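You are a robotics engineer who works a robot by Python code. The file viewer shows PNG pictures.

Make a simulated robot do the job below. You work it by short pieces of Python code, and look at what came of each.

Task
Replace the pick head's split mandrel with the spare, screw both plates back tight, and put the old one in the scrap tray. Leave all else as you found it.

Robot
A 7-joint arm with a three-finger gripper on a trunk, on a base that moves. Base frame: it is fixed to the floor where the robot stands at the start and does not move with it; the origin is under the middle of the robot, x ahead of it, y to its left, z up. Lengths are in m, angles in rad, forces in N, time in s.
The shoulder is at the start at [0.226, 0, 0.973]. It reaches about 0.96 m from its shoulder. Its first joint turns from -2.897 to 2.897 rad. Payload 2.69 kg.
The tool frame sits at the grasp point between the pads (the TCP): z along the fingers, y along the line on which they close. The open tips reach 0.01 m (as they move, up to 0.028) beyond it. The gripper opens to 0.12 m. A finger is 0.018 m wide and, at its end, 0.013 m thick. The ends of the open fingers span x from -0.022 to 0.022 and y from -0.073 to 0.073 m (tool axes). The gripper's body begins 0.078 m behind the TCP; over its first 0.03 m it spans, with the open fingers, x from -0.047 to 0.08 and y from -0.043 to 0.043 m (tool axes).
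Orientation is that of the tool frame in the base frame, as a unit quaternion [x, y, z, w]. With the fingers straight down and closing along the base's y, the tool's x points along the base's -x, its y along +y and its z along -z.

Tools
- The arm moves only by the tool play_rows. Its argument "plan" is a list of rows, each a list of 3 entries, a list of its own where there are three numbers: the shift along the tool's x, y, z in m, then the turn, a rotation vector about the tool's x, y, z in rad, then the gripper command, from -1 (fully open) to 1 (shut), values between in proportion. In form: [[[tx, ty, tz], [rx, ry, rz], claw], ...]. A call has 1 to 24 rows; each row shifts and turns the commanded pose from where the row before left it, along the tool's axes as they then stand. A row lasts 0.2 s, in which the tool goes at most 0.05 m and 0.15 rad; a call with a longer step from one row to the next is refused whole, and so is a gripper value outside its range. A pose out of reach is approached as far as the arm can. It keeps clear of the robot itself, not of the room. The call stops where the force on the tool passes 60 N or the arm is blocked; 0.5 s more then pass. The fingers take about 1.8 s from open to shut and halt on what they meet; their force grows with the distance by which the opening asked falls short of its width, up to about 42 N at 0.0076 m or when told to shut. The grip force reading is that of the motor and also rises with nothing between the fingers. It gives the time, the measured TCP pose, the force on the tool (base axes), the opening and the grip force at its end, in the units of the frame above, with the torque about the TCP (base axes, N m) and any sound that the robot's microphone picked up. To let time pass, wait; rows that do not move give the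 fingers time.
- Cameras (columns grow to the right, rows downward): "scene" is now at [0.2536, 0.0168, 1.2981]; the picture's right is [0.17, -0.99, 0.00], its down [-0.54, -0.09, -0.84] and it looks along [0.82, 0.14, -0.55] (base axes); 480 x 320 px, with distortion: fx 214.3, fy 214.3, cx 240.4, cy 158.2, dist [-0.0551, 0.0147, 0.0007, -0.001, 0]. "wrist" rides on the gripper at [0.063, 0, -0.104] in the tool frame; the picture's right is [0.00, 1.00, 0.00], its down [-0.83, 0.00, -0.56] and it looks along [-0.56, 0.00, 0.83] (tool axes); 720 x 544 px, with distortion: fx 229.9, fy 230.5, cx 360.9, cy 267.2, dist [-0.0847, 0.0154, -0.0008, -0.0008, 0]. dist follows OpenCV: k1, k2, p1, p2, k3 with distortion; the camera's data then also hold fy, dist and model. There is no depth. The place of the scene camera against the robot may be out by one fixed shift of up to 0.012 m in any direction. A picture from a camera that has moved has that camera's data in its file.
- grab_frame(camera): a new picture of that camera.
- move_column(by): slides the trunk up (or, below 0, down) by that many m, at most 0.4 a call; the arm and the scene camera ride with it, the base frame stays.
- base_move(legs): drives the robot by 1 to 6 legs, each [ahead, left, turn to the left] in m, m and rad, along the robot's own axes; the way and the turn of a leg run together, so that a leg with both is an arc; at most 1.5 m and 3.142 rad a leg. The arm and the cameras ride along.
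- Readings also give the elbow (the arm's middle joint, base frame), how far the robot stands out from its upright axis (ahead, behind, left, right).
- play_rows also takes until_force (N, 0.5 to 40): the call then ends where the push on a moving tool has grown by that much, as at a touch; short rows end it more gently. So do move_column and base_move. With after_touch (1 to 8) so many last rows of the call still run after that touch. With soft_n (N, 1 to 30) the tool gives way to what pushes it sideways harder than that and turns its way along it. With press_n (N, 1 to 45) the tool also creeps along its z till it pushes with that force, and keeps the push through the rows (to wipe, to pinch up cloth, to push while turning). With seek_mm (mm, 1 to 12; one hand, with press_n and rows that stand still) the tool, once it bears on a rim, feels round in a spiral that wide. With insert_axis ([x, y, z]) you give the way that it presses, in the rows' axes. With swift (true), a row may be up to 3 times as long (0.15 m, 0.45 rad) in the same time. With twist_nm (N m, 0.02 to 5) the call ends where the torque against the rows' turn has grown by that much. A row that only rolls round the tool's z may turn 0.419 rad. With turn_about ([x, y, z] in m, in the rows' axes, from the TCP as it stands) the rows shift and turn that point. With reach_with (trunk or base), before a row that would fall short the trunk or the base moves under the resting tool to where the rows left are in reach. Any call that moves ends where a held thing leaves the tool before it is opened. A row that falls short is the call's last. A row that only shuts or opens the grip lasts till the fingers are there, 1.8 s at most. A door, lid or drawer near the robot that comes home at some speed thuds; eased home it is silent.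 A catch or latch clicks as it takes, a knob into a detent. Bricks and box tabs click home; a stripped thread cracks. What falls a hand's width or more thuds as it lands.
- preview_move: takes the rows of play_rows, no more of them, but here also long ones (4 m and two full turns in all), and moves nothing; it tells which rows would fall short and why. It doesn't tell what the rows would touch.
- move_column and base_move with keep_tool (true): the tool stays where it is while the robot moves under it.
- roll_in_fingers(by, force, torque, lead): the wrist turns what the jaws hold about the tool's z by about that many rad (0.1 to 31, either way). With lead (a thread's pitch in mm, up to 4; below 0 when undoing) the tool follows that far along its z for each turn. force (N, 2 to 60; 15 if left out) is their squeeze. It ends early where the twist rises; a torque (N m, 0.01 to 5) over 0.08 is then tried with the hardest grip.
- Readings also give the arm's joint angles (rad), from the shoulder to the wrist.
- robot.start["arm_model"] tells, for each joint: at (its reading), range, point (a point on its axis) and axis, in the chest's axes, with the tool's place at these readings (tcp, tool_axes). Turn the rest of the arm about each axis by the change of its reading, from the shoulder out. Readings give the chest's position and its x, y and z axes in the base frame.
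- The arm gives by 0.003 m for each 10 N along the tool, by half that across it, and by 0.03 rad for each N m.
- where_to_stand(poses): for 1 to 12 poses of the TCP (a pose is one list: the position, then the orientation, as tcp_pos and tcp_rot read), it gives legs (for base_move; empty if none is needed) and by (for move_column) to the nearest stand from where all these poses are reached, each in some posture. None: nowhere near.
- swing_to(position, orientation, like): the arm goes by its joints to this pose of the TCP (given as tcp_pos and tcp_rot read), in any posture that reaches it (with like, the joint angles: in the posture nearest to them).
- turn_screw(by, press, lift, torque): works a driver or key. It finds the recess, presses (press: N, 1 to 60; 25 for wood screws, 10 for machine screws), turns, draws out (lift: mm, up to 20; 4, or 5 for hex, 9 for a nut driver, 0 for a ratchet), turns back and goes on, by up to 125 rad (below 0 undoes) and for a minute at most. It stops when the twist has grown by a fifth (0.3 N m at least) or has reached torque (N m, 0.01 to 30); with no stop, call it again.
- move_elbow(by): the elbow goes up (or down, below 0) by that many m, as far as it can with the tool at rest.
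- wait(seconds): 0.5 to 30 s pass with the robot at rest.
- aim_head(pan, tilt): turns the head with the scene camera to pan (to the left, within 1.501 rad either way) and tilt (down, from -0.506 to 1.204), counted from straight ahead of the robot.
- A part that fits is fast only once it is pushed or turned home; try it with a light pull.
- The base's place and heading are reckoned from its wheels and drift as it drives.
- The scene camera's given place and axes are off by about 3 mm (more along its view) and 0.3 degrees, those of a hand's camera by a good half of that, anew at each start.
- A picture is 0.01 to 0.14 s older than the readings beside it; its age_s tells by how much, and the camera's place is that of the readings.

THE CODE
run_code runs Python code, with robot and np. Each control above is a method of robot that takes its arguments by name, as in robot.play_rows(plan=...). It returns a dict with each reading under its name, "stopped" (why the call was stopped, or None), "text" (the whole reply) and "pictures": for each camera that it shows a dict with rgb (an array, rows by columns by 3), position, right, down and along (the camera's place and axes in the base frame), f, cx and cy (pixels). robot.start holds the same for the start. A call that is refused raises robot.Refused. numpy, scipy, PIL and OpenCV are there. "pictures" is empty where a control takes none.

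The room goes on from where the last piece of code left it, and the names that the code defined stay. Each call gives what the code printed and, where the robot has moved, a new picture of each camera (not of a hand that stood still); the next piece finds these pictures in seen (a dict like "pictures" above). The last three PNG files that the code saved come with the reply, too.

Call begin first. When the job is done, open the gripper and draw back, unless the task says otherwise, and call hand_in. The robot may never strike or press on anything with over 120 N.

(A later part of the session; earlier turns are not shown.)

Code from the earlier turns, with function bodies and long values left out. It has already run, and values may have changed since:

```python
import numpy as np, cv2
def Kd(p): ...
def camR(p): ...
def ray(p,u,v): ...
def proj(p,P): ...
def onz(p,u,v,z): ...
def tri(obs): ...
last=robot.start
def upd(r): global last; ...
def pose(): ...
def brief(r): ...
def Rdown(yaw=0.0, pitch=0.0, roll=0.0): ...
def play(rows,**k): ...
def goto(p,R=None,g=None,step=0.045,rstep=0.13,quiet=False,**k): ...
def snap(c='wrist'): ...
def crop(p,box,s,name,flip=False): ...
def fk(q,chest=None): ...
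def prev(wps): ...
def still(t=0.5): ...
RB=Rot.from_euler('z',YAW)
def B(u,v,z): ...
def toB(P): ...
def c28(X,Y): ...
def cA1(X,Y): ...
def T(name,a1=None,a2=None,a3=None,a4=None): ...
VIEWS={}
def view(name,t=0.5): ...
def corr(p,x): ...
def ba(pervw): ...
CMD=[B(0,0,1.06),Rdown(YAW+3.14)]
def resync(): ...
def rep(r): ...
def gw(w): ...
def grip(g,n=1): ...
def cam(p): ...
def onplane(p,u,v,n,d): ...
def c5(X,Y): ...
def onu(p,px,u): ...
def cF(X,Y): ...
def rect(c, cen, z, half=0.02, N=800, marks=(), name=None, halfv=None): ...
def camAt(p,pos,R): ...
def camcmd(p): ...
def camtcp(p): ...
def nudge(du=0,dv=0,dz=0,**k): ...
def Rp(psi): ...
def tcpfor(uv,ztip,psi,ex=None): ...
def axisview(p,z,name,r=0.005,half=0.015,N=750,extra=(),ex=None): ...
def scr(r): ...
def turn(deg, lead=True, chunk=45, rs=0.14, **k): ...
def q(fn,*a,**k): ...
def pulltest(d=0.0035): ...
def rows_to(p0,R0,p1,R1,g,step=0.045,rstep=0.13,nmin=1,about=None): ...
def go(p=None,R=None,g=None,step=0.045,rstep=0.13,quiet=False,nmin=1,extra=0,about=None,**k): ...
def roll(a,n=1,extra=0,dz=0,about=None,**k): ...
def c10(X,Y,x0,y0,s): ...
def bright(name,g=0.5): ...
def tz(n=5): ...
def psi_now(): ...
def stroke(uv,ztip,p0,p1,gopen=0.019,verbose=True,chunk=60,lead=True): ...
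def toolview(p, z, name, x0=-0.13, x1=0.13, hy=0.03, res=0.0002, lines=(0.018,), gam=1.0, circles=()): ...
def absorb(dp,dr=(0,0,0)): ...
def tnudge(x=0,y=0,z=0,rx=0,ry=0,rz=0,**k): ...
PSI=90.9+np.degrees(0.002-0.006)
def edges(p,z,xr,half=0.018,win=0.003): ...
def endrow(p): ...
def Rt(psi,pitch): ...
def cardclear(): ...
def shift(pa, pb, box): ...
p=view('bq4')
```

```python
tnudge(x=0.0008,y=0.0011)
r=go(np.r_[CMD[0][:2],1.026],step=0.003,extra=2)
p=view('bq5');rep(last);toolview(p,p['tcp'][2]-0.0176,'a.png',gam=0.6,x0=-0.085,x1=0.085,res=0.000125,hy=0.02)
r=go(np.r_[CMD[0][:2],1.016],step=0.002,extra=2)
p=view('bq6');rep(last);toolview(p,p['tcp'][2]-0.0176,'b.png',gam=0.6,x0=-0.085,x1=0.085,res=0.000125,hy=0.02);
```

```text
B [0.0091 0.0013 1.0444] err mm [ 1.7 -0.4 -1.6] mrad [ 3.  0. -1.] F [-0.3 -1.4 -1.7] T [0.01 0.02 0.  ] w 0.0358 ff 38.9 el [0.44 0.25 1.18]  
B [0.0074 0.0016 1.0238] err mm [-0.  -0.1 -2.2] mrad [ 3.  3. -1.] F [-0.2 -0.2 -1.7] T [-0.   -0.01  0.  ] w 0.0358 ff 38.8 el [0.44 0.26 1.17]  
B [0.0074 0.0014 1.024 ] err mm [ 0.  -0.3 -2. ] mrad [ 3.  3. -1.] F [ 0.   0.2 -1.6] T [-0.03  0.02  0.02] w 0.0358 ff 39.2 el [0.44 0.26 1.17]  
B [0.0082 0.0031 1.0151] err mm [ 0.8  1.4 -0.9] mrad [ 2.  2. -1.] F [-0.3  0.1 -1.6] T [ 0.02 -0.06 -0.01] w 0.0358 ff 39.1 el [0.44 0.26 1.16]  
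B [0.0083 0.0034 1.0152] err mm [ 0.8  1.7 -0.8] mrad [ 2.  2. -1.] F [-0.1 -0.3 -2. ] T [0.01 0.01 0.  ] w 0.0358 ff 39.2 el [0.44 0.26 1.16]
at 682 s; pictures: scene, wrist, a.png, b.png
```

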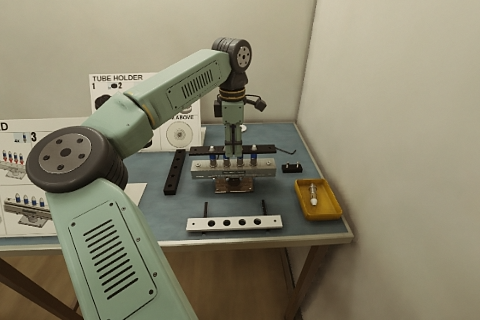

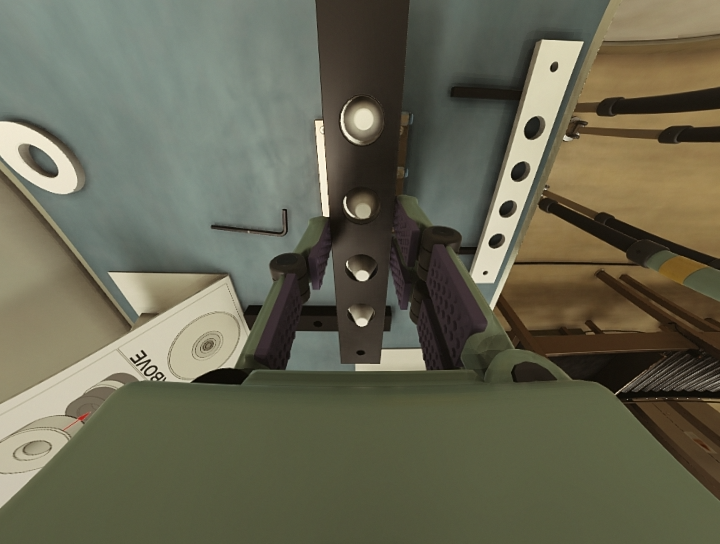

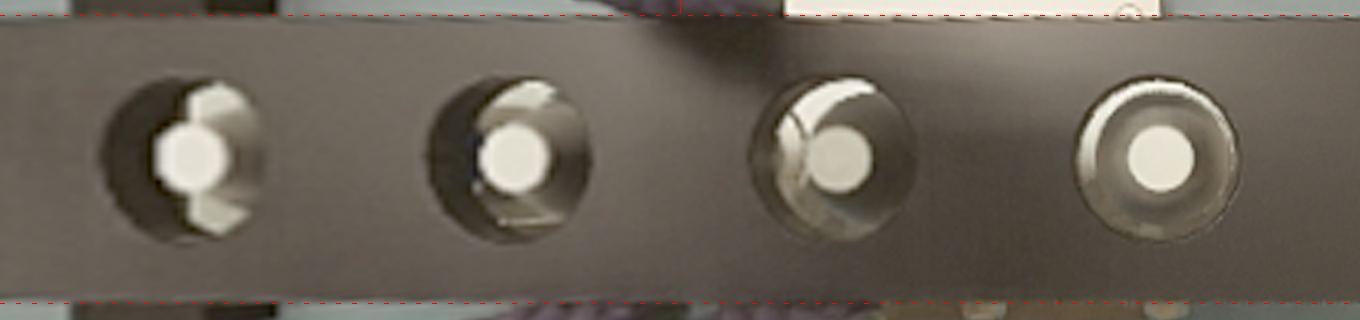

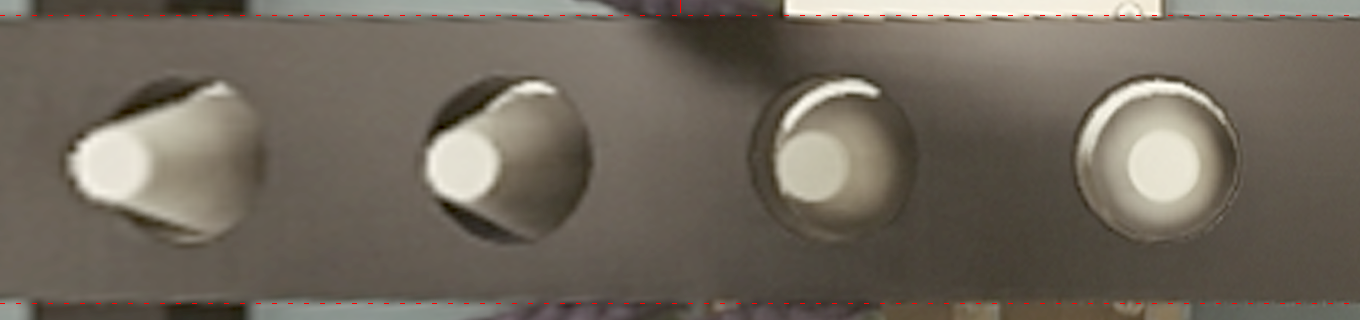

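```python
tnudge(x=0.0004,y=0.0004)
ok=True
for i in range(13):
    r=nudge(dz=-0.003,step=0.0015,extra=2)
    F=RB.inv().apply(r['mean force'])
    if r['stopped'] or r['width']<0.034 or np.linalg.norm(F+[0,0,1.6])>3.5: ok=False;break
p=view('bq7');toolview(p,p['tcp'][2]-0.0176,'a.png',gam=0.6);S=snap('scene');crop(S,(170,110,310,210),8,'c.png')
```

```text
B [0.0086 0.0009 1.0161] err mm [ 1.5 -0.4  0.1] mrad [ 3.  3. -1.] F [-0.4 -0.2 -1.1] T [0.   0.   0.02] w 0.0358 ff 38.5 el [0.44 0.26 1.16]  
B [0.0082 0.001  1.0126] err mm [ 1.1 -0.3 -0.4] mrad [ 3.  0. -1.] F [-0.2  0.2 -1.5] T [0.01 0.01 0.  ] w 0.0358 ff 38.5 el [0.44 0.26 1.16]  
B [0.0088 0.0002 1.0088] err mm [ 1.8 -1.1 -1.2] mrad [ 2.  2. -1.] F [ 0.2  0.3 -1.9] T [ 0.01 -0.01 -0.01] w 0.0358 ff 39.1 el [0.44 0.26 1.16]  
B [0.0076 0.0016 1.0057] err mm [ 0.5  0.3 -1.3] mrad [ 3.  3. -1.] F [-0.   0.2 -1.5] T [ 0.03  0.   -0.02] w 0.0358 ff 38.6 el [0.44 0.26 1.16]  
B [0.0088 0.0012 1.0022] err mm [ 1.8 -0.1 -1.8] mrad [ 3.  3. -1.] F [ 0.2  0.1 -1.5] T [0.   0.01 0.  ] w 0.0358 ff 38.5 el [0.44 0.26 1.16]  
B [0.0077 0.0016 0.9995] err mm [ 0.6  0.3 -1.5] mrad [ 3.  0. -1.] F [-0.   0.  -1.8] T [-0.01 -0.02  0.02] w 0.0358 ff 38.9 el [0.44 0.26 1.15]  
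B [0.0081 0.002  0.9976] err mm [ 1.   0.7 -0.4] mrad [ 3.  3. -1.] F [-0.4 -0.1 -1.4] T [ 0.01 -0.   -0.03] w 0.0358 ff 38.8 el [0.44 0.27 1.15]  
B [0.0078 0.0012 0.9916] err mm [ 0.8 -0.2 -3.4] mrad [ 3.  3. -1.] F [ 0.   0.  -1.8] T [-0.01 -0.01  0.01] w 0.0358 ff 39.3 el [0.44 0.27 1.15]  
B [0.0074 0.0013 0.9907] err mm [ 0.4  0.  -1.3] mrad [ 3.  3. -1.] F [-0.3  0.1 -1.4] T [-0.01  0.02  0.  ] w 0.0358 ff 38.7 el [0.44 0.27 1.15]  
B [0.008  0.0019 0.9885] err mm [ 0.9  0.6 -0.5] mrad [ 3.  3. -1.] F [-0.  -0.1 -1.5] T [-0.03 -0.04  0.03] w 0.0358 ff 38.4 el [0.44 0.27 1.15]  
B [0.0074 0.0016 0.9868] err mm [0.3 0.2 0.8] mrad [ 3.  3. -1.] F [ 0.1  0.5 -2.1] T [-0.02  0.    0.01] w 0.0358 ff 39.2 el [0.44 0.27 1.15]  
B [0.0082 0.0022 0.9823] err mm [ 1.2  0.9 -0.7] mrad [ 3.  3. -1.] F [ 0.2 -0.5 -1.6] T [ 0.03  0.   -0.01] w 0.0358 ff 39.1 el [0.44 0.27 1.15]  
B [0.0084 0.0027 0.979 ] err mm [ 1.4  1.4 -1. ] mrad [ 3.  3. -1.] F [-0.2 -0.1 -1.4] T [-0.01  0.   -0.02] w 0.0358 ff 38.5 el [0.44 0.27 1.14]  
B [0.0089 0.0011 0.9768] err mm [ 1.9 -0.2 -0.2] mrad [ 3.  3. -1.] F [-0.3  0.9 -1.6] T [-0.01  0.05  0.01] w 0.0358 ff 38.8 el [0.44 0.27 1.14]
at 695 s; pictures: scene, wrist, a.png, c.png
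```

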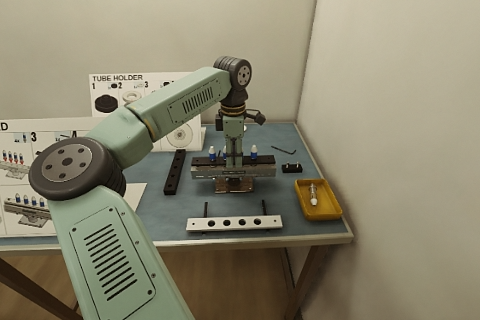

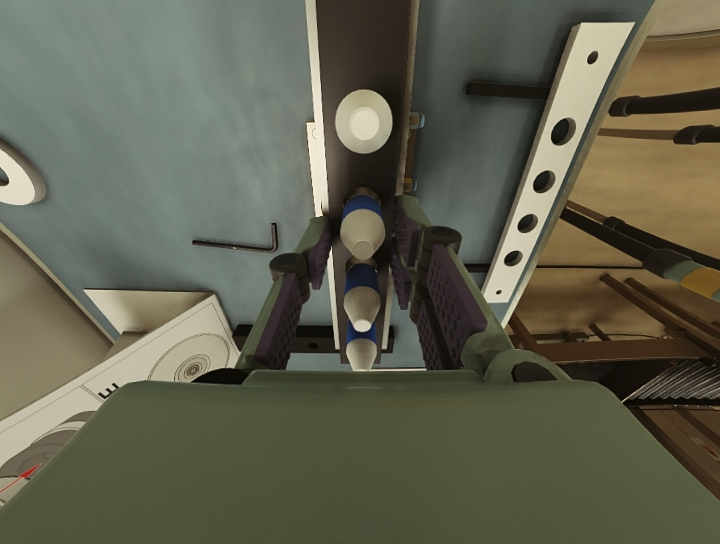

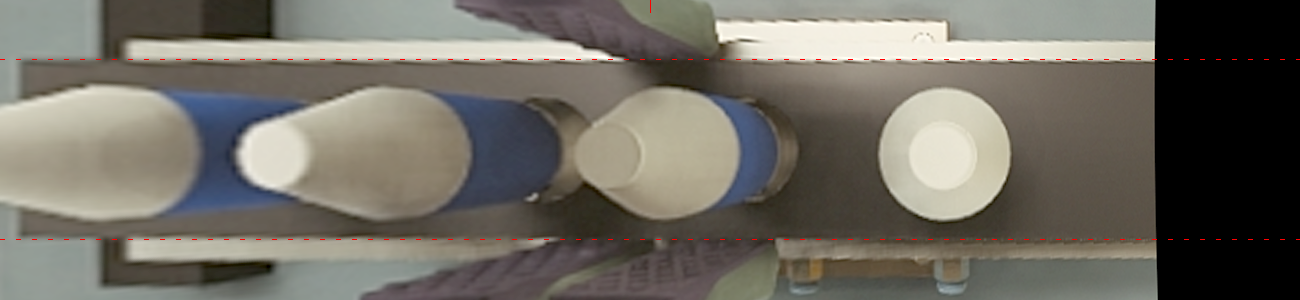

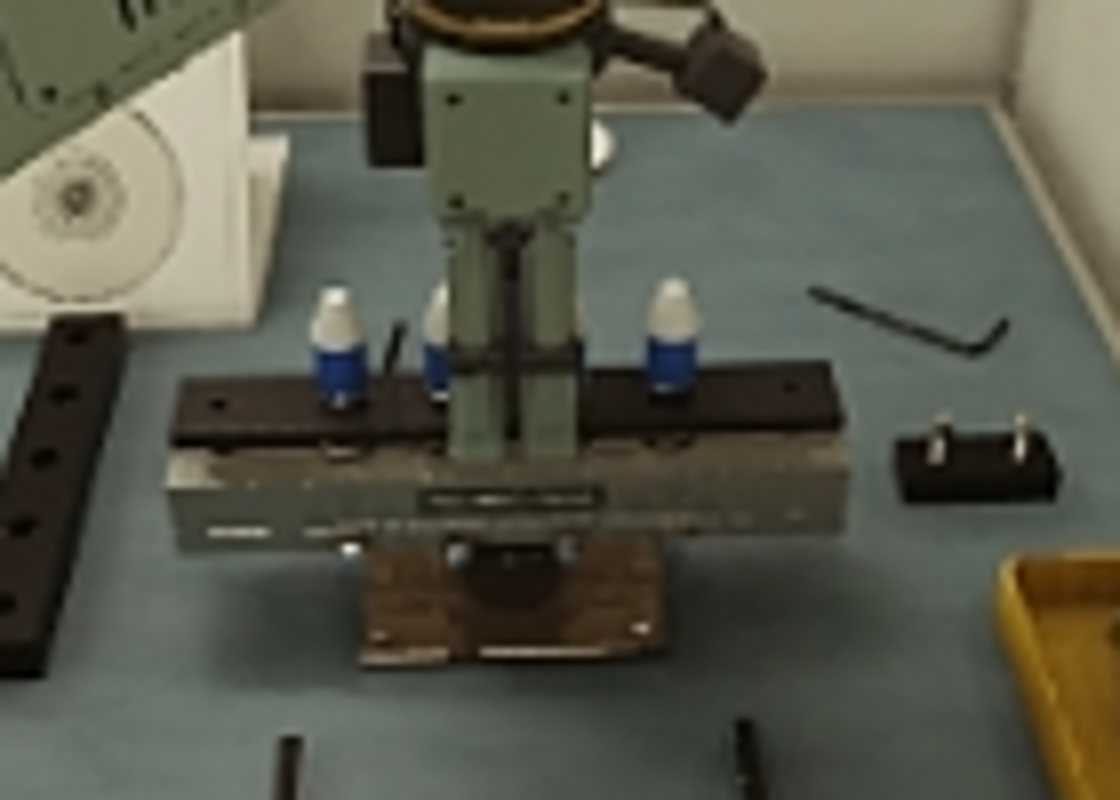

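```python
tnudge(y=0.0003,rz=-0.002)
r=nudge(dz=-0.011,step=0.001,until_force=3.5);rep(still())
p=view('bq8');toolview(p,0.9525,'a.png',gam=0.6)
toolview(VIEWS['bp3'],0.9525,'b.png',gam=0.6)
for n in ('bp3','bq8'):
    print(n,edges(VIEWS[n],0.9525,[(-0.11,-0.10),(0.08,0.095)],win=0.002),edges(VIEWS[n],0.9415,[(-0.118,-0.108),(0.08,0.095)],half=0.025,win=0.002))
```

```text
B [0.0089 0.0011 0.9769] err mm [ 2.2 -0.2 -0.1] mrad [ 3.  3. -3.] F [-0.1  0.5 -1. ] T [0.   0.   0.03] w 0.0358 ff 39.4 el [0.44 0.27 1.14]  
B [0.0061 0.0017 0.9696] err mm [-0.7  0.4  0. ] mrad [ 3.  0. -6.] F [ 0.6 -0.2  0.7] T [-0.03 -0.    0.  ] w 0.0358 ff 39.0 el [0.44 0.27 1.14] stopped in row 10: the force on the tool changed by as much as was asked; the commanded pose now lies on the row's line, as far along as the tool got 
B [0.0061 0.0017 0.9696] err mm [-0.7  0.4  0. ] mrad [ 3.  0. -6.] F [-0.1  0.1 -0.3] T [-0.   -0.05  0.02] w 0.0358 ff 38.4 el [0.44 0.27 1.14]  
bp3 [[ -0.11 -18.05  17.45]
 [  0.09 -17.85  18.75]] [[ -0.11 -25.45  24.55]
 [  0.09 -25.05  24.55]]
bq8 [[ -0.11 -17.95  17.45]
 [  0.09 -17.75  18.65]] [[ -0.11 -25.25  24.65]
 [  0.09 -25.15  24.05]]
at 698 s; pictures: scene, wrist, a.png, b.png
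```

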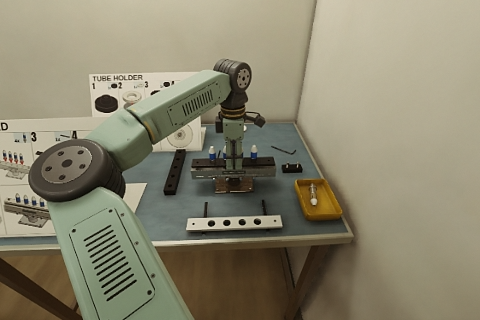

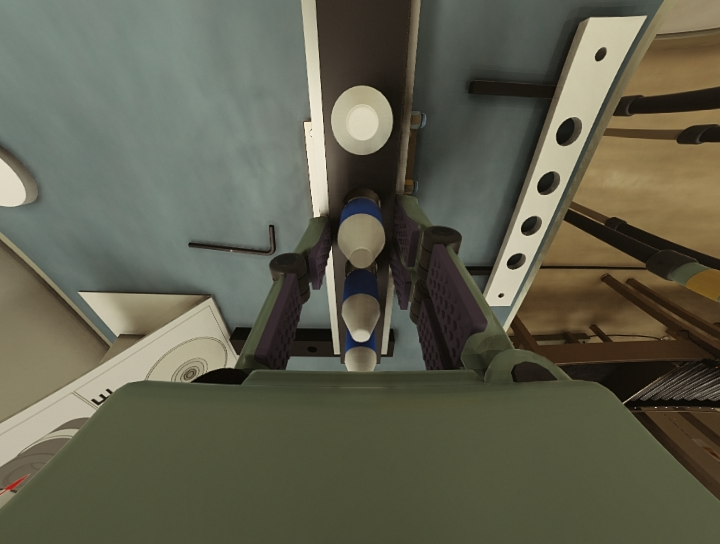

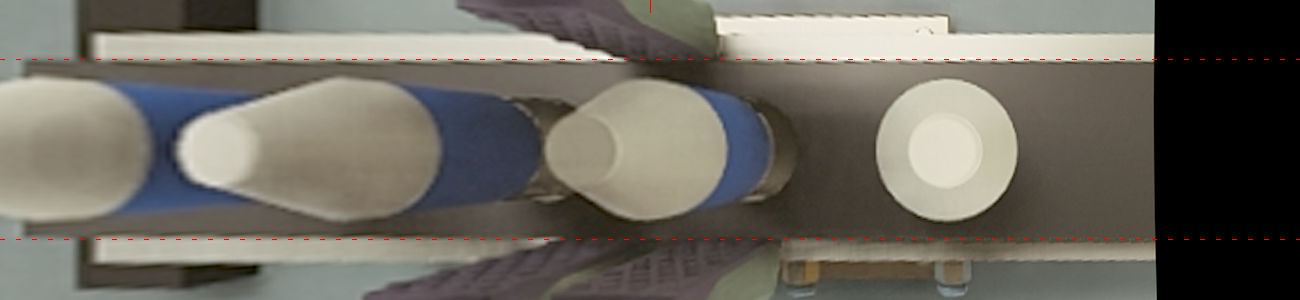

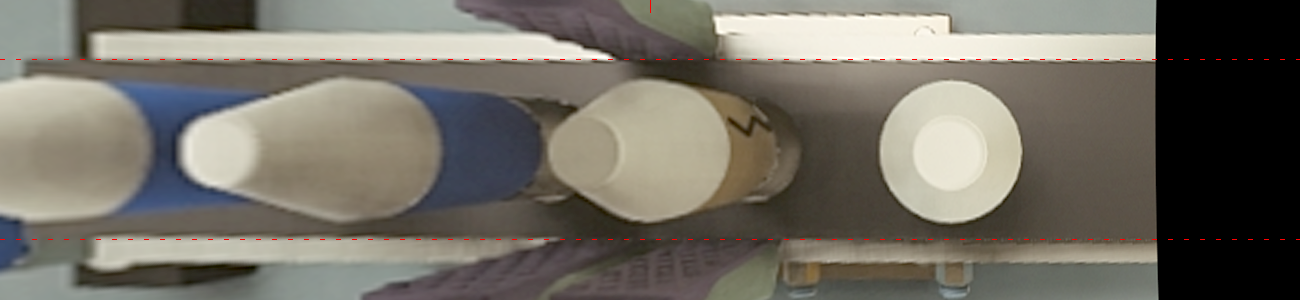

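```python
grip(gw(0.046),2)
nudge(dz=0.012,step=0.003)
go(np.r_[CMD[0][:2],1.048],step=0.015)
go(B(0.0095,-0.0445,1.045),Rp(PSI),step=0.02)
p=view('h1');rect(camtcp(p),(0.0097,-0.105),0.9525,half=0.012,N=600,name='a.png');bright('a.png',0.6)
go(B(-0.10,0.003,1.045),Rp(PSI),step=0.03)
go(B(-0.157,0.0028,0.914),Rp(PSI),step=0.02)
p=view('wq1');rep(last);toolview(p,0.8765,'b.png');print(edges(p,0.8765,[(-0.122,-0.108),(0.07,0.078),(0.092,0.1)]))
```

```text
B [0.0061 0.0017 0.9696] err mm [-0.7  0.4  0. ] mrad [ 3.  0. -6.] F [-0.1  0.1 -0.2] T [-0.04 -0.02  0.02] w 0.0458 ff 0.1 el [0.44 0.27 1.14]  
B [0.0074 0.001  0.982 ] err mm [ 0.6 -0.3  0.4] mrad [ 3.  0. -3.] F [ 1.  -0.3 -0.1] T [-0.02 -0.03  0.01] w 0.0458 ff 0.0 el [0.44 0.27 1.14]  
B [0.0071 0.0008 1.0487] err mm [ 0.4 -0.5  0.7] mrad [ 2.  2. -6.] F [ 0.2 -0.1 -0.2] T [ 0.02  0.01 -0.01] w 0.0458 ff 0.0 el [0.44 0.25 1.18]  
B [ 0.0098 -0.0435  1.0446] err mm [ 0.3  1.1 -0.4] mrad [3. 0. 1.] F [-0.   0.4 -0.3] T [-0.   -0.02  0.02] w 0.0458 ff 0.0 el [0.46 0.23 1.18]  
B [-0.1019  0.0037  1.0464] err mm [-1.9  0.7  1.4] mrad [ 1. -7. -2.] F [ 0.2 -0.2  0.6] T [ 0.01 -0.03 -0.01] w 0.0458 ff 0.1 el [0.37 0.3  1.18]  
B [-0.1561  0.0026  0.915 ] err mm [ 1.  -0.2  1. ] mrad [3. 0. 1.] F [ 0.5 -0.2  0.2] T [ 0.03 -0.02  0.02] w 0.0458 ff 0.2 el [0.34 0.33 1.12]  
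B [-0.156   0.0026  0.9148] err mm [ 1.1 -0.2  0.8] mrad [3. 0. 1.] F [0.  0.5 0.2] T [-0.02 -0.01  0.01] w 0.0458 ff 0.1 el [0.34 0.33 1.12]  
[[ -0.12 -16.55  19.75]
 [  0.07 -15.95  20.15]
 [  0.1  -15.95  20.15]]
at 707 s; pictures: scene, wrist, a.png, b.png
```

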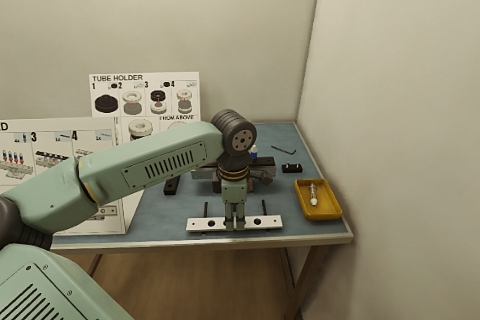

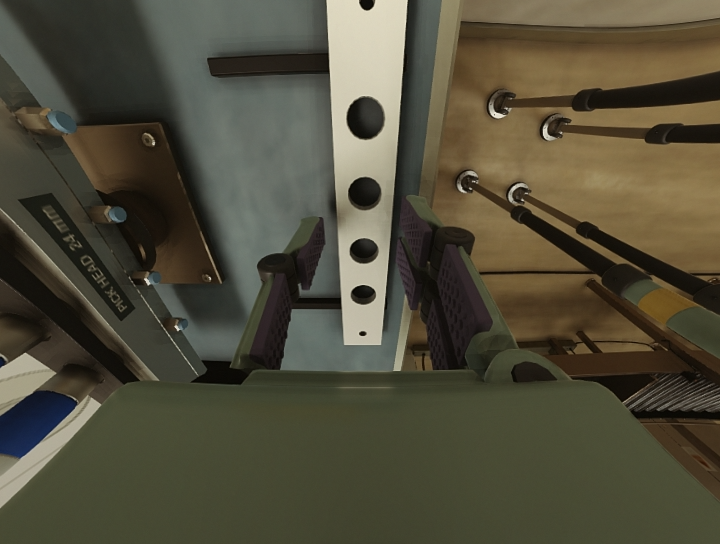

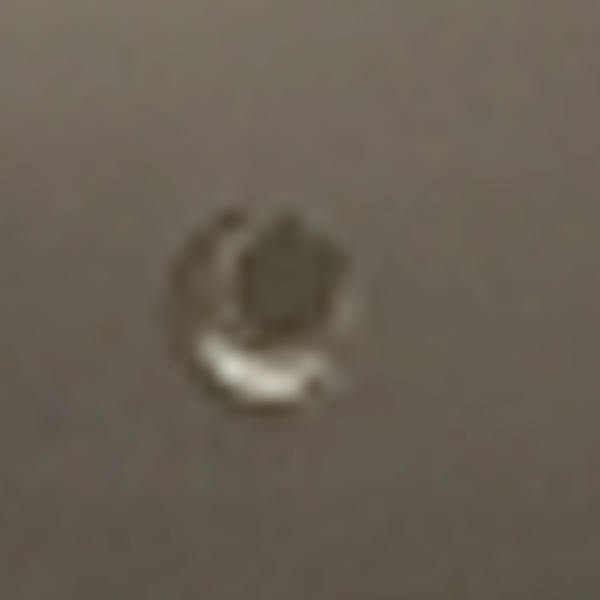

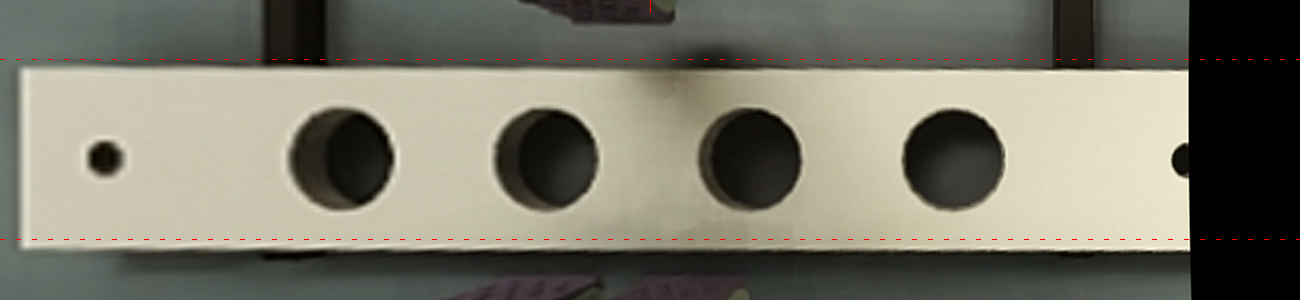

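```python
tnudge(x=0.0002,y=0.0017,rz=0.002)
r=go(np.r_[CMD[0][:2],0.8948],step=0.003,until_force=3)
p=view('wq2');rep(last);toolview(p,0.8765,'b.png');print(edges(p,0.8765,[(-0.122,-0.108),(0.07,0.078),(0.092,0.1)]),endrow(p))
for bx in [(336,92,388,146),(342,184,382,222),(345,300,378,324)]: print(shift(VIEWS['wp10'],p,bx))
```

```text
B [-0.1574  0.0029  0.9142] err mm [1.3 0.3 0.2] mrad [3. 0. 0.] F [-0.2  0.   0.5] T [-0.01 -0.01 -0.03] w 0.0458 ff 0.0 el [0.34 0.33 1.12]  
B [-0.1585  0.003   0.8955] err mm [0.2 0.4 0.7] mrad [3. 0. 0.] F [-0.6  0.1  0.1] T [-0.02  0.    0.  ] w 0.0458 ff 0.0 el [0.34 0.34 1.11]  
B [-0.1586  0.0032  0.8953] err mm [0.1 0.5 0.5] mrad [3. 0. 3.] F [-0.  -0.   0.2] T [-0.02  0.01  0.  ] w 0.0458 ff 0.0 el [0.34 0.34 1.11]  
[[ -0.12 -19.05  16.65]
 [  0.07 -18.75  17.05]
 [  0.1  -18.75  17.05]] 361.65
(np.float64(-2.0), np.float64(-0.75), 1.0)
(np.float64(-1.5), np.float64(-0.875), 1.0)
(np.float64(-1.0), np.float64(-0.875), 1.0)
at 710 s; pictures: scene, wrist, b.png
```

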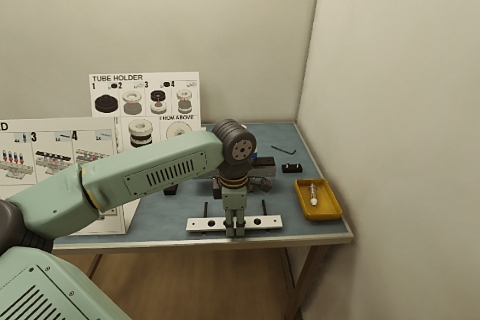

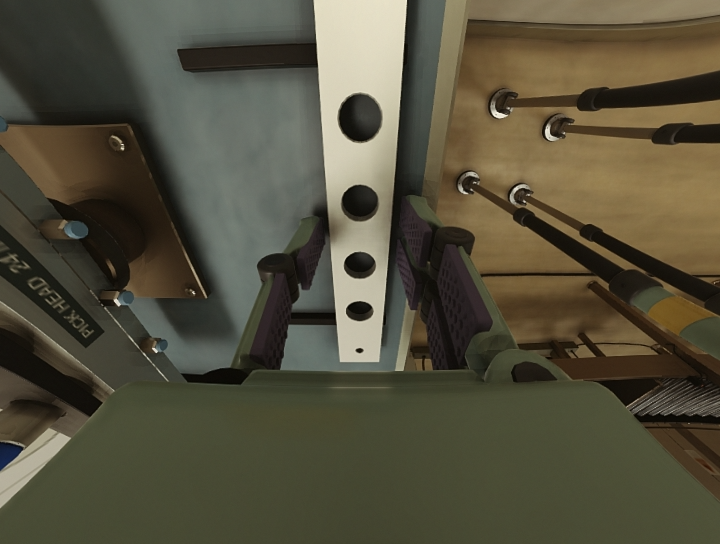

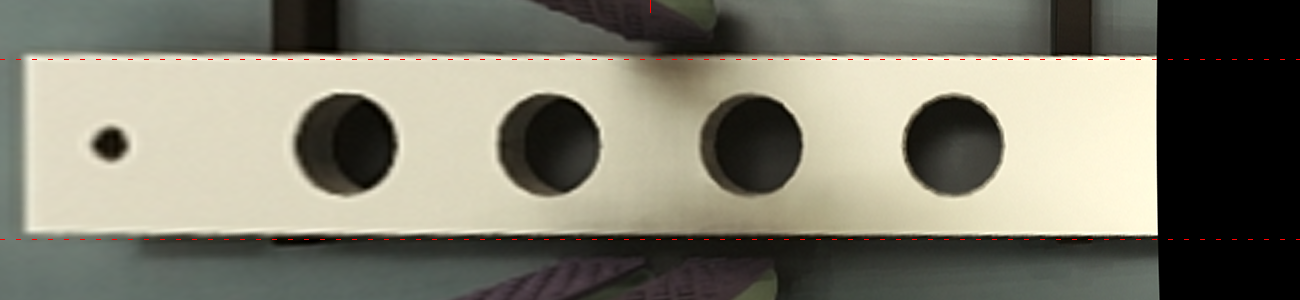

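```python
tnudge(y=-0.0006,z=0.0009)
p=view('wq3');print(endrow(p),edges(p,0.8765,[(-0.122,-0.108),(0.07,0.078)]))
if endrow(p)<362.2:
    tnudge(z=0.0005);p=view('wq3');print(endrow(p))
grip(gw(0.040));grip(gw(0.026),2);rep(still(1))
nudge(dz=0.005,step=0.002,extra=2);print(endrow(snap()));rep(still(2));print(endrow(snap()))
assert last['width']>0.034
go(B(-0.12,0.0028,0.96),Rp(PSI),step=0.012)
assert last['width']>0.034
go(B(-0.085,0.0028,1.047),Rp(PSI),step=0.012)
assert last['width']>0.034
go(B(0.0075,0.0025,1.046),Rp(PSI+0.1),step=0.012)
p=view('wq4');rep(last);print(endrow(p));toolview(p,p['tcp'][2]-0.0195,'b.png',x0=-0.085,x1=0.085,res=0.000125,hy=0.02);
```

```text
B [-0.1571  0.0029  0.8947] err mm [1.  0.2 0.8] mrad [3. 0. 3.] F [0.2 0.1 0.1] T [ 0.04 -0.03  0.  ] w 0.0458 ff 0.0 el [0.34 0.33 1.11]  
362.57 [[ -0.12 -18.15  17.75]
 [  0.07 -17.85  18.05]]
B [-0.1572  0.0028  0.8947] err mm [1.  0.1 0.8] mrad [3. 0. 3.] F [-0.1  0.1  0.2] T [0.01 0.01 0.01] w 0.0398 ff 0.3 el [0.34 0.33 1.11]  
B [-0.1573  0.0028  0.8947] err mm [0.9 0.2 0.8] mrad [3. 0. 0.] F [-0.1  0.  -0.1] T [0.   0.02 0.01] w 0.036 ff 39.7 el [0.34 0.33 1.11]  
B [-0.1572  0.0028  0.8947] err mm [1.  0.1 0.8] mrad [3. 0. 3.] F [ 0.1 -0.2 -0. ] T [-0.03 -0.   -0.01] w 0.036 ff 39.5 el [0.34 0.33 1.11]  
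B [-0.1563  0.0027  0.8993] err mm [1.9 0.  0.4] mrad [3. 0. 0.] F [ 0.2  0.1 -0.3] T [-0.01  0.01 -0.01] w 0.036 ff 39.7 el [0.34 0.34 1.11]  
362.56
B [-0.1562  0.0027  0.8992] err mm [2.  0.  0.3] mrad [3. 0. 0.] F [ 0.  -0.1 -0.8] T [ 0.01 -0.   -0.03] w 0.036 ff 39.3 el [0.34 0.34 1.11]  
362.55
B [-0.118   0.0034  0.9615] err mm [1.9 0.6 1.5] mrad [3. 0. 1.] F [ 0.3  0.5 -0.7] T [0.02 0.01 0.01] w 0.036 ff 39.5 el [0.36 0.32 1.14]  
B [-0.0855  0.0019  1.0478] err mm [-0.5 -0.9  0.8] mrad [ 3.  0. -2.] F [-0.3 -0.3  0.5] T [ 0.02 -0.01 -0.03] w 0.036 ff 39.5 el [0.38 0.29 1.18]  
B [0.0075 0.0035 1.0451] err mm [ 0.   1.  -0.9] mrad [ 5.  1. -4.] F [-0.2 -0.6 -0.8] T [-0.04 -0.    0.01] w 0.036 ff 40.6 el [0.44 0.25 1.18]  
B [0.0074 0.0036 1.0454] err mm [-0.1  1.1 -0.6] mrad [ 3.  0. -4.] F [-0.1  0.  -0.7] T [-0.01  0.01 -0.03] w 0.036 ff 39.5 el [0.44 0.26 1.17]  
362.56
at 723 s; pictures: scene, wrist, b.png
```

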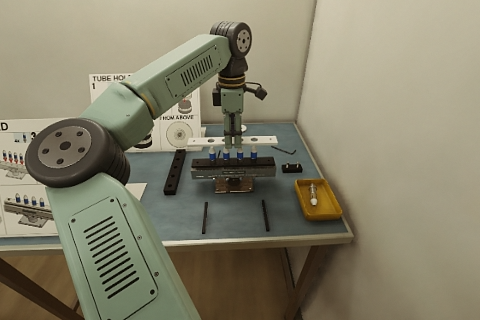

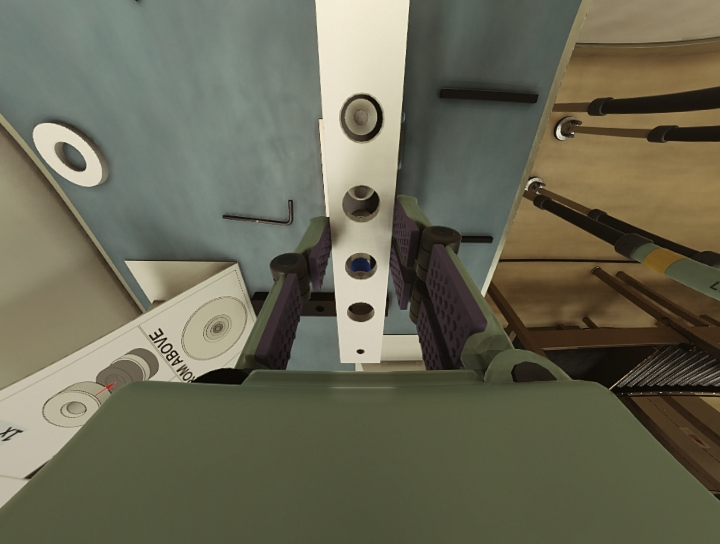

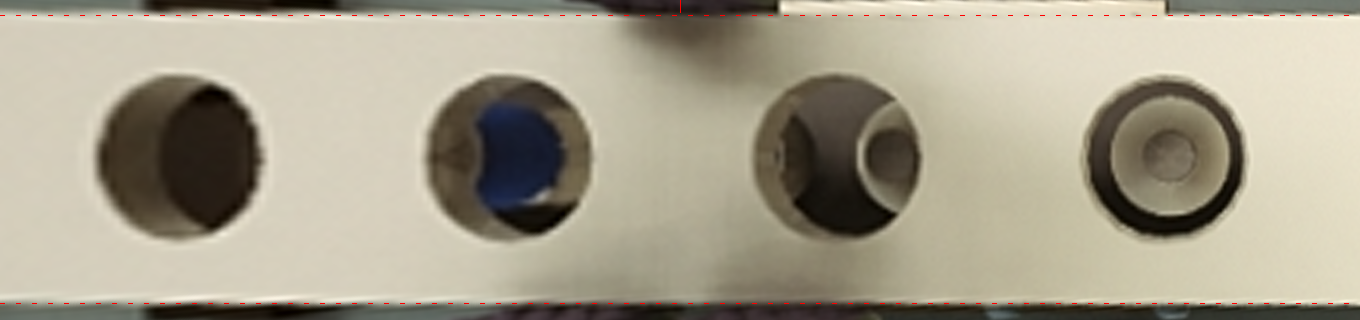

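```python
tnudge(x=0.0005,y=-0.0002,rz=-0.001)
r=go(np.r_[CMD[0][:2],1.0255],step=0.003,extra=2)
p=view('wq5');toolview(p,p['tcp'][2]-0.0195,'a.png',x0=-0.085,x1=0.085,res=0.000125,hy=0.02)
r=go(np.r_[CMD[0][:2],1.018],step=0.002,extra=2)
p=view('wq6');rep(last);toolview(p,p['tcp'][2]-0.0195,'b.png',x0=-0.085,x1=0.085,res=0.000125,hy=0.02);
```

```text
B [0.0074 0.0036 1.0454] err mm [-0.4  1.6 -0.6] mrad [ 3.  0. -2.] F [-0.8 -0.3 -0.7] T [ 0.05 -0.    0.  ] w 0.036 ff 39.7 el [0.44 0.26 1.17]  
B [0.0088 0.0027 1.0257] err mm [1.1 0.7 0.2] mrad [ 3.  0. -5.] F [ 0.3  0.3 -0.6] T [ 0.03  0.03 -0.01] w 0.036 ff 40.0 el [0.44 0.26 1.16]  
B [0.0079 0.0043 1.0182] err mm [0.2 2.3 0.2] mrad [ 3.  0. -2.] F [ 0.1  0.1 -0.6] T [-0.01  0.   -0.02] w 0.036 ff 39.6 el [0.44 0.26 1.16]  
B [0.008  0.0042 1.0184] err mm [0.3 2.2 0.4] mrad [ 3.  0. -2.] F [ 0.1  0.3 -0.4] T [-0.01 -0.01  0.02] w 0.036 ff 39.2 el [0.44 0.27 1.16]
at 727 s; pictures: scene, wrist, a.png, b.png
```

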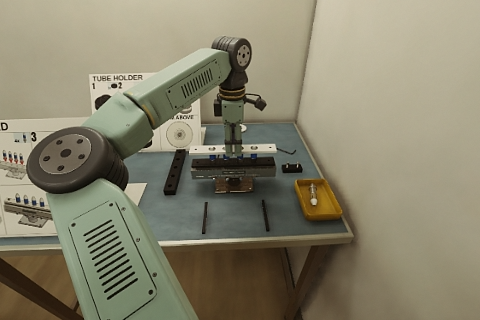

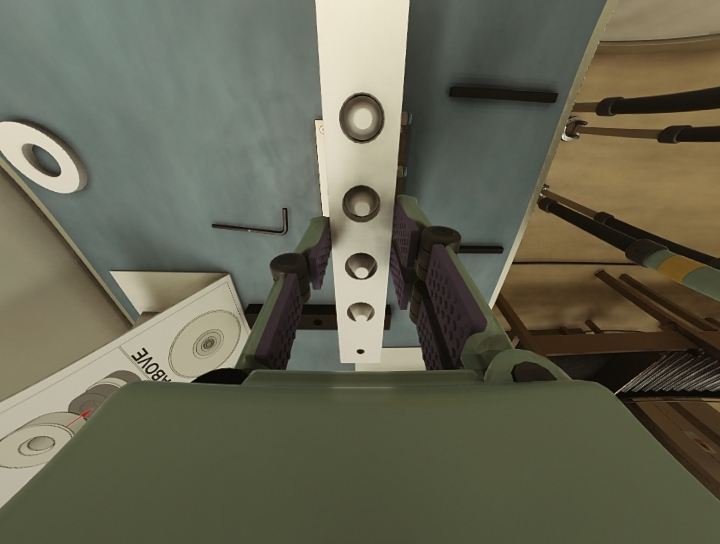

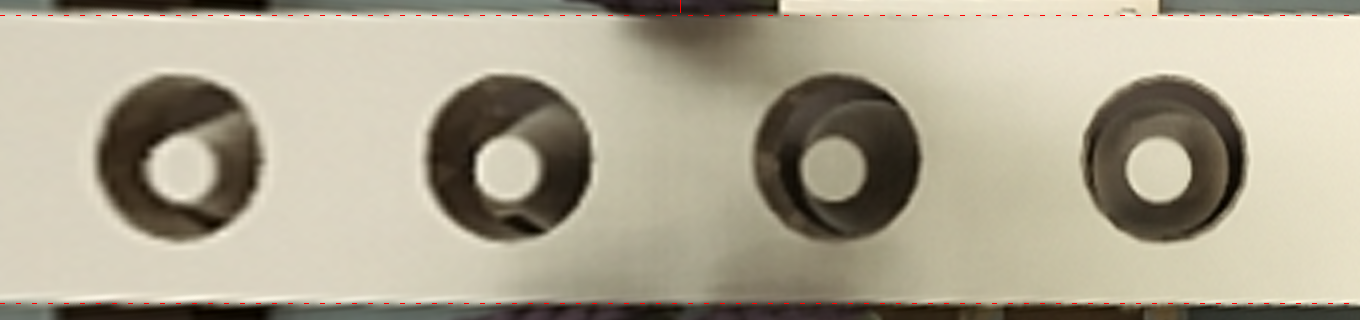

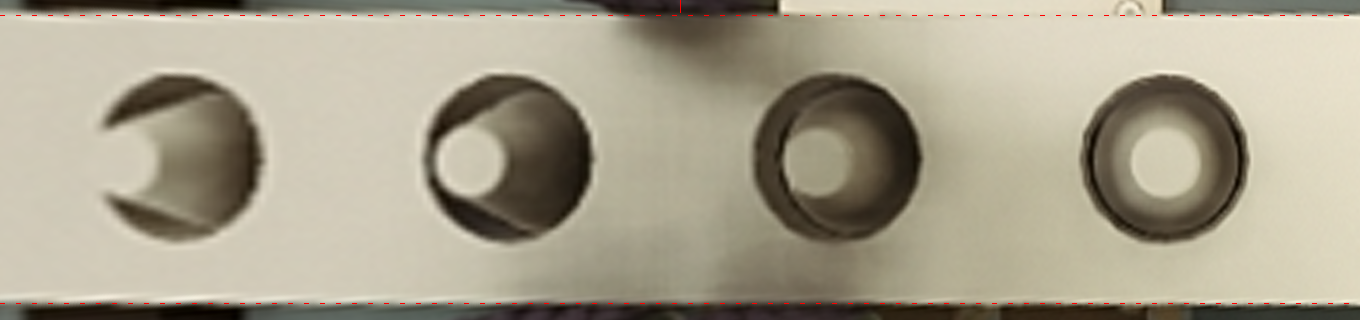

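```python
tnudge(y=0.0005)
ok=True
for i in range(11):
    r=nudge(dz=-0.003,step=0.0015,extra=2)
    F=RB.inv().apply(r['mean force'])
    if r['stopped'] or r['width']<0.034 or np.linalg.norm(F+[0,0,0.6])>3.5: ok=False;break
if ok:
    r=nudge(dz=-0.009,step=0.001,until_force=3);rep(still())
p=view('wq7');toolview(p,0.9605,'a.png');toolview(VIEWS['wp6'],0.9605,'b.png');S=snap('scene');crop(S,(170,110,310,210),8,'c.png')
for n in ('wp6','wq7'):
    print(n,edges(VIEWS[n],0.9605,[(-0.122,-0.11),(0.08,0.095)],win=0.002),edges(VIEWS[n],0.9415,[(-0.118,-0.108),(0.08,0.095)],half=0.025,win=0.002))
```

```text
B [0.008  0.0042 1.0184] err mm [0.8 2.2 0.4] mrad [ 3.  0. -5.] F [0.3 0.  0.3] T [ 0.03 -0.01 -0.02] w 0.036 ff 39.1 el [0.44 0.27 1.16]  
B [0.0081 0.0007 1.0156] err mm [ 0.9 -1.3  0.6] mrad [ 3.  0. -5.] F [ 0.3 -0.  -0.2] T [0.01 0.01 0.  ] w 0.036 ff 39.7 el [0.44 0.27 1.16]  
B [0.008  0.0026 1.0117] err mm [ 0.8  0.7 -0.3] mrad [ 3.  0. -2.] F [-0.1  0.2 -0.8] T [-0.    0.04  0.02] w 0.036 ff 40.1 el [0.44 0.26 1.16]  
B [0.0095 0.0008 1.0084] err mm [ 2.2 -1.1 -0.6] mrad [ 3.  0. -2.] F [-0.1  0.2 -0.5] T [ 0.01 -0.   -0.03] w 0.036 ff 39.5 el [0.44 0.26 1.16]  
B [0.0095 0.003  1.0067] err mm [2.2 1.  0.7] mrad [ 3.  0. -5.] F [-0.3  0.   0. ] T [-0.   -0.01  0.02] w 0.036 ff 39.6 el [0.44 0.27 1.15]  
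B [0.0081 0.0014 1.0038] err mm [ 0.9 -0.5  0.8] mrad [ 3.  0. -2.] F [ 0.4  0.1 -0.8] T [0.01 0.03 0.01] w 0.036 ff 39.5 el [0.44 0.27 1.15]  
B [0.0082 0.0019 0.9996] err mm [ 1.  -0.1 -0.4] mrad [ 3.  0. -2.] F [-1.   0.2 -0.3] T [0.01 0.01 0.01] w 0.036 ff 39.4 el [0.44 0.26 1.15]  
B [0.0092 0.002  0.9978] err mm [1.9 0.1 0.8] mrad [ 3.  0. -2.] F [ 0.  -0.6 -0.4] T [0.01 0.02 0.04] w 0.036 ff 39.9 el [0.44 0.26 1.15]  
B [0.0079 0.0015 0.9936] err mm [ 0.6 -0.5 -0.4] mrad [ 3.  0. -5.] F [ 0.2 -0.1 -0.7] T [-0.01 -0.02 -0.02] w 0.036 ff 40.0 el [0.44 0.27 1.15]  
B [0.0095 0.0017 0.9912] err mm [ 2.3 -0.2  0.2] mrad [ 3.  0. -5.] F [-0.4  0.6  0. ] T [ 0.    0.02 -0.04] w 0.036 ff 39.3 el [0.44 0.27 1.15]  
B [0.0087 0.0015 0.9889] err mm [ 1.4 -0.4  0.9] mrad [ 3.  0. -5.] F [ 0.1 -0.3 -0.6] T [ 0.01 -0.02  0.03] w 0.036 ff 39.7 el [0.44 0.27 1.15]  
B [0.0079 0.001  0.9857] err mm [ 0.6 -0.9  0.7] mrad [ 3.  0. -2.] F [ 0.6 -0.  -0.8] T [-0.04  0.01  0.  ] w 0.036 ff 40.1 el [0.44 0.27 1.15]  
B [0.008  0.0014 0.9794] err mm [ 0.8 -0.5  0. ] mrad [ 3.  0. -5.] F [-0.1  0.4  0.2] T [-0.01 -0.02  0.  ] w 0.036 ff 39.7 el [0.44 0.27 1.14] stopped in row 8: the force on the tool changed by as much as was asked; the commanded pose now lies on the row's line, as far along as the tool got 
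B [0.008  0.0014 0.9794] err mm [ 0.8 -0.5  0. ] mrad [ 3.  0. -2.] F [-0.2  0.2  0.5] T [ 0.03 -0.02 -0.03] w 0.036 ff 39.7 el [0.44 0.27 1.14]  
wp6 [[ -0.12 -18.15  18.05]
 [  0.09 -18.15  18.05]] [[ -0.11 -25.25  24.95]
 [  0.09 -25.05  24.95]]
wq7 [[ -0.12 -18.45  17.75]
 [  0.09 -18.05  18.05]] [[ -0.11 -24.55  25.25]
 [  0.09 -24.65  24.85]]
at 741 s; pictures: scene, wrist, a.png, b.png, c.png
```

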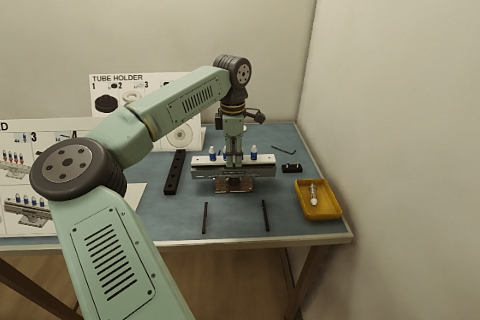

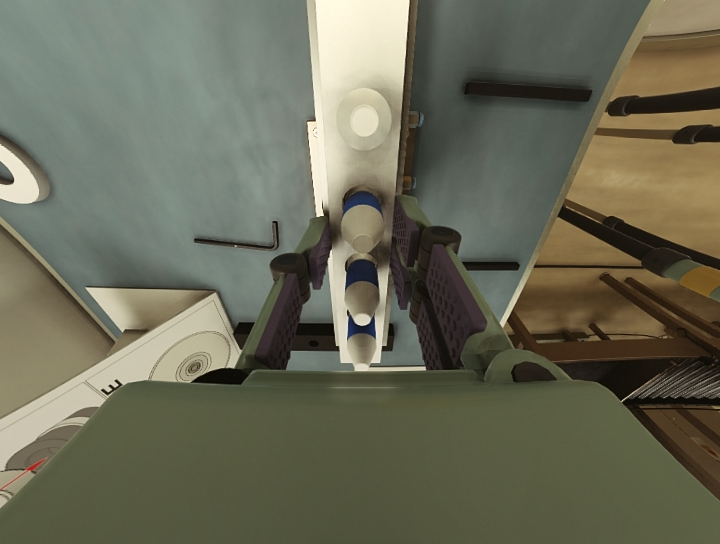

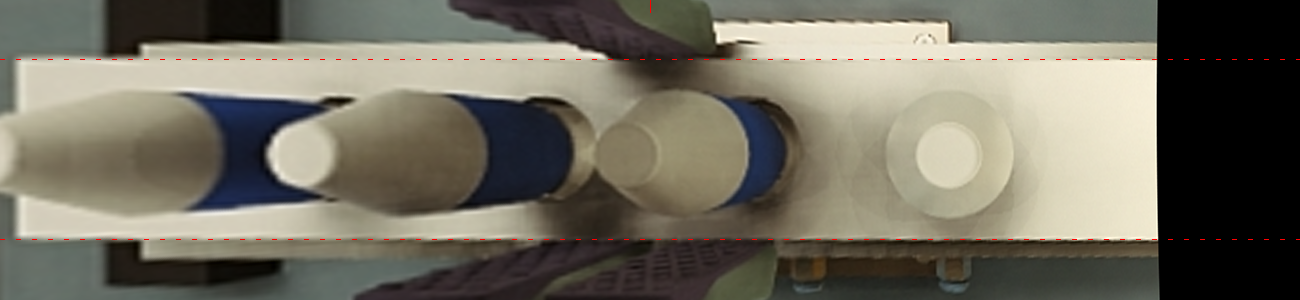

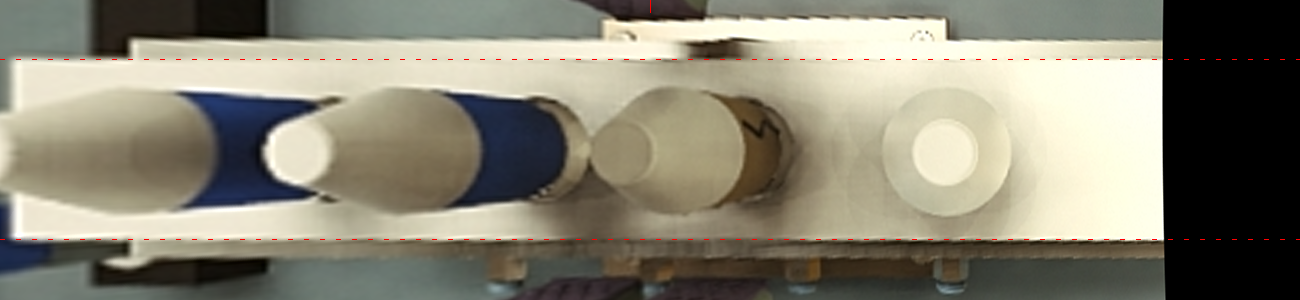

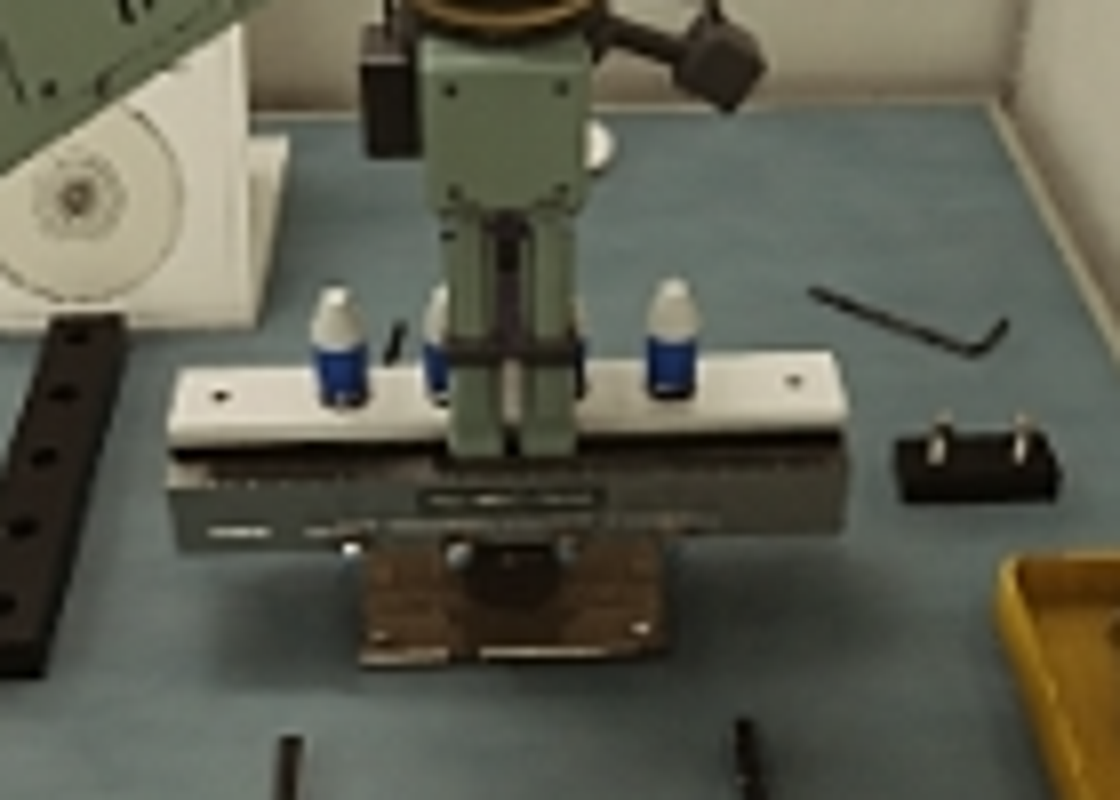

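```python
grip(gw(0.046),2)
nudge(dz=-0.0065,step=0.0015,until_force=3)
def bodyoff(p):
    e=edges(p,0.9415,[(-0.118,-0.108),(0.08,0.095)],half=0.025,win=0.0025);c=(e[:,1]+e[:,2])/2
    return c
for it in range(6):
    p=view('al');c=bodyoff(p)-np.array([-0.35,0.05]);yaw=(c[1]-c[0])/200.5;y0=c[0]+yaw*113
    print('body offs',c,'y0 %.2f mm yaw %.1f mrad'%(y0,yaw*1e3))
    if abs(c).max()<0.25: break
    q(tnudge,y=0.7*y0*1e-3,rz=0.8*yaw)
toolview(p,0.9605,'a.png');
```

```text
B [0.008  0.0014 0.9794] err mm [ 0.8 -0.5  0. ] mrad [ 3.  0. -2.] F [ 0.3 -0.1  0.1] T [-0.   -0.02  0.  ] w 0.0463 ff 0.2 el [0.44 0.27 1.14]  
B [0.0075 0.0026 0.9736] err mm [0.2 0.6 0.7] mrad [ 3.  0. -5.] F [ 0.7 -1.5  0.7] T [-0.03 -0.01 -0.02] w 0.0463 ff 0.1 el [0.44 0.27 1.14]  
body offs [0.65 0.  ] y0 0.28 mm yaw -3.2 mrad
body offs [0.7  0.05] y0 0.33 mm yaw -3.2 mrad
body offs [-0.35 -0.75] y0 -0.58 mm yaw -2.0 mrad
body offs [-0.35 -0.75] y0 -0.58 mm yaw -2.0 mrad
body offs [-1.45 -0.3 ] y0 -0.80 mm yaw 5.7 mrad
body offs [0.65 0.05] y0 0.31 mm yaw -3.0 mrad
at 748 s; pictures: scene, wrist, a.png
```

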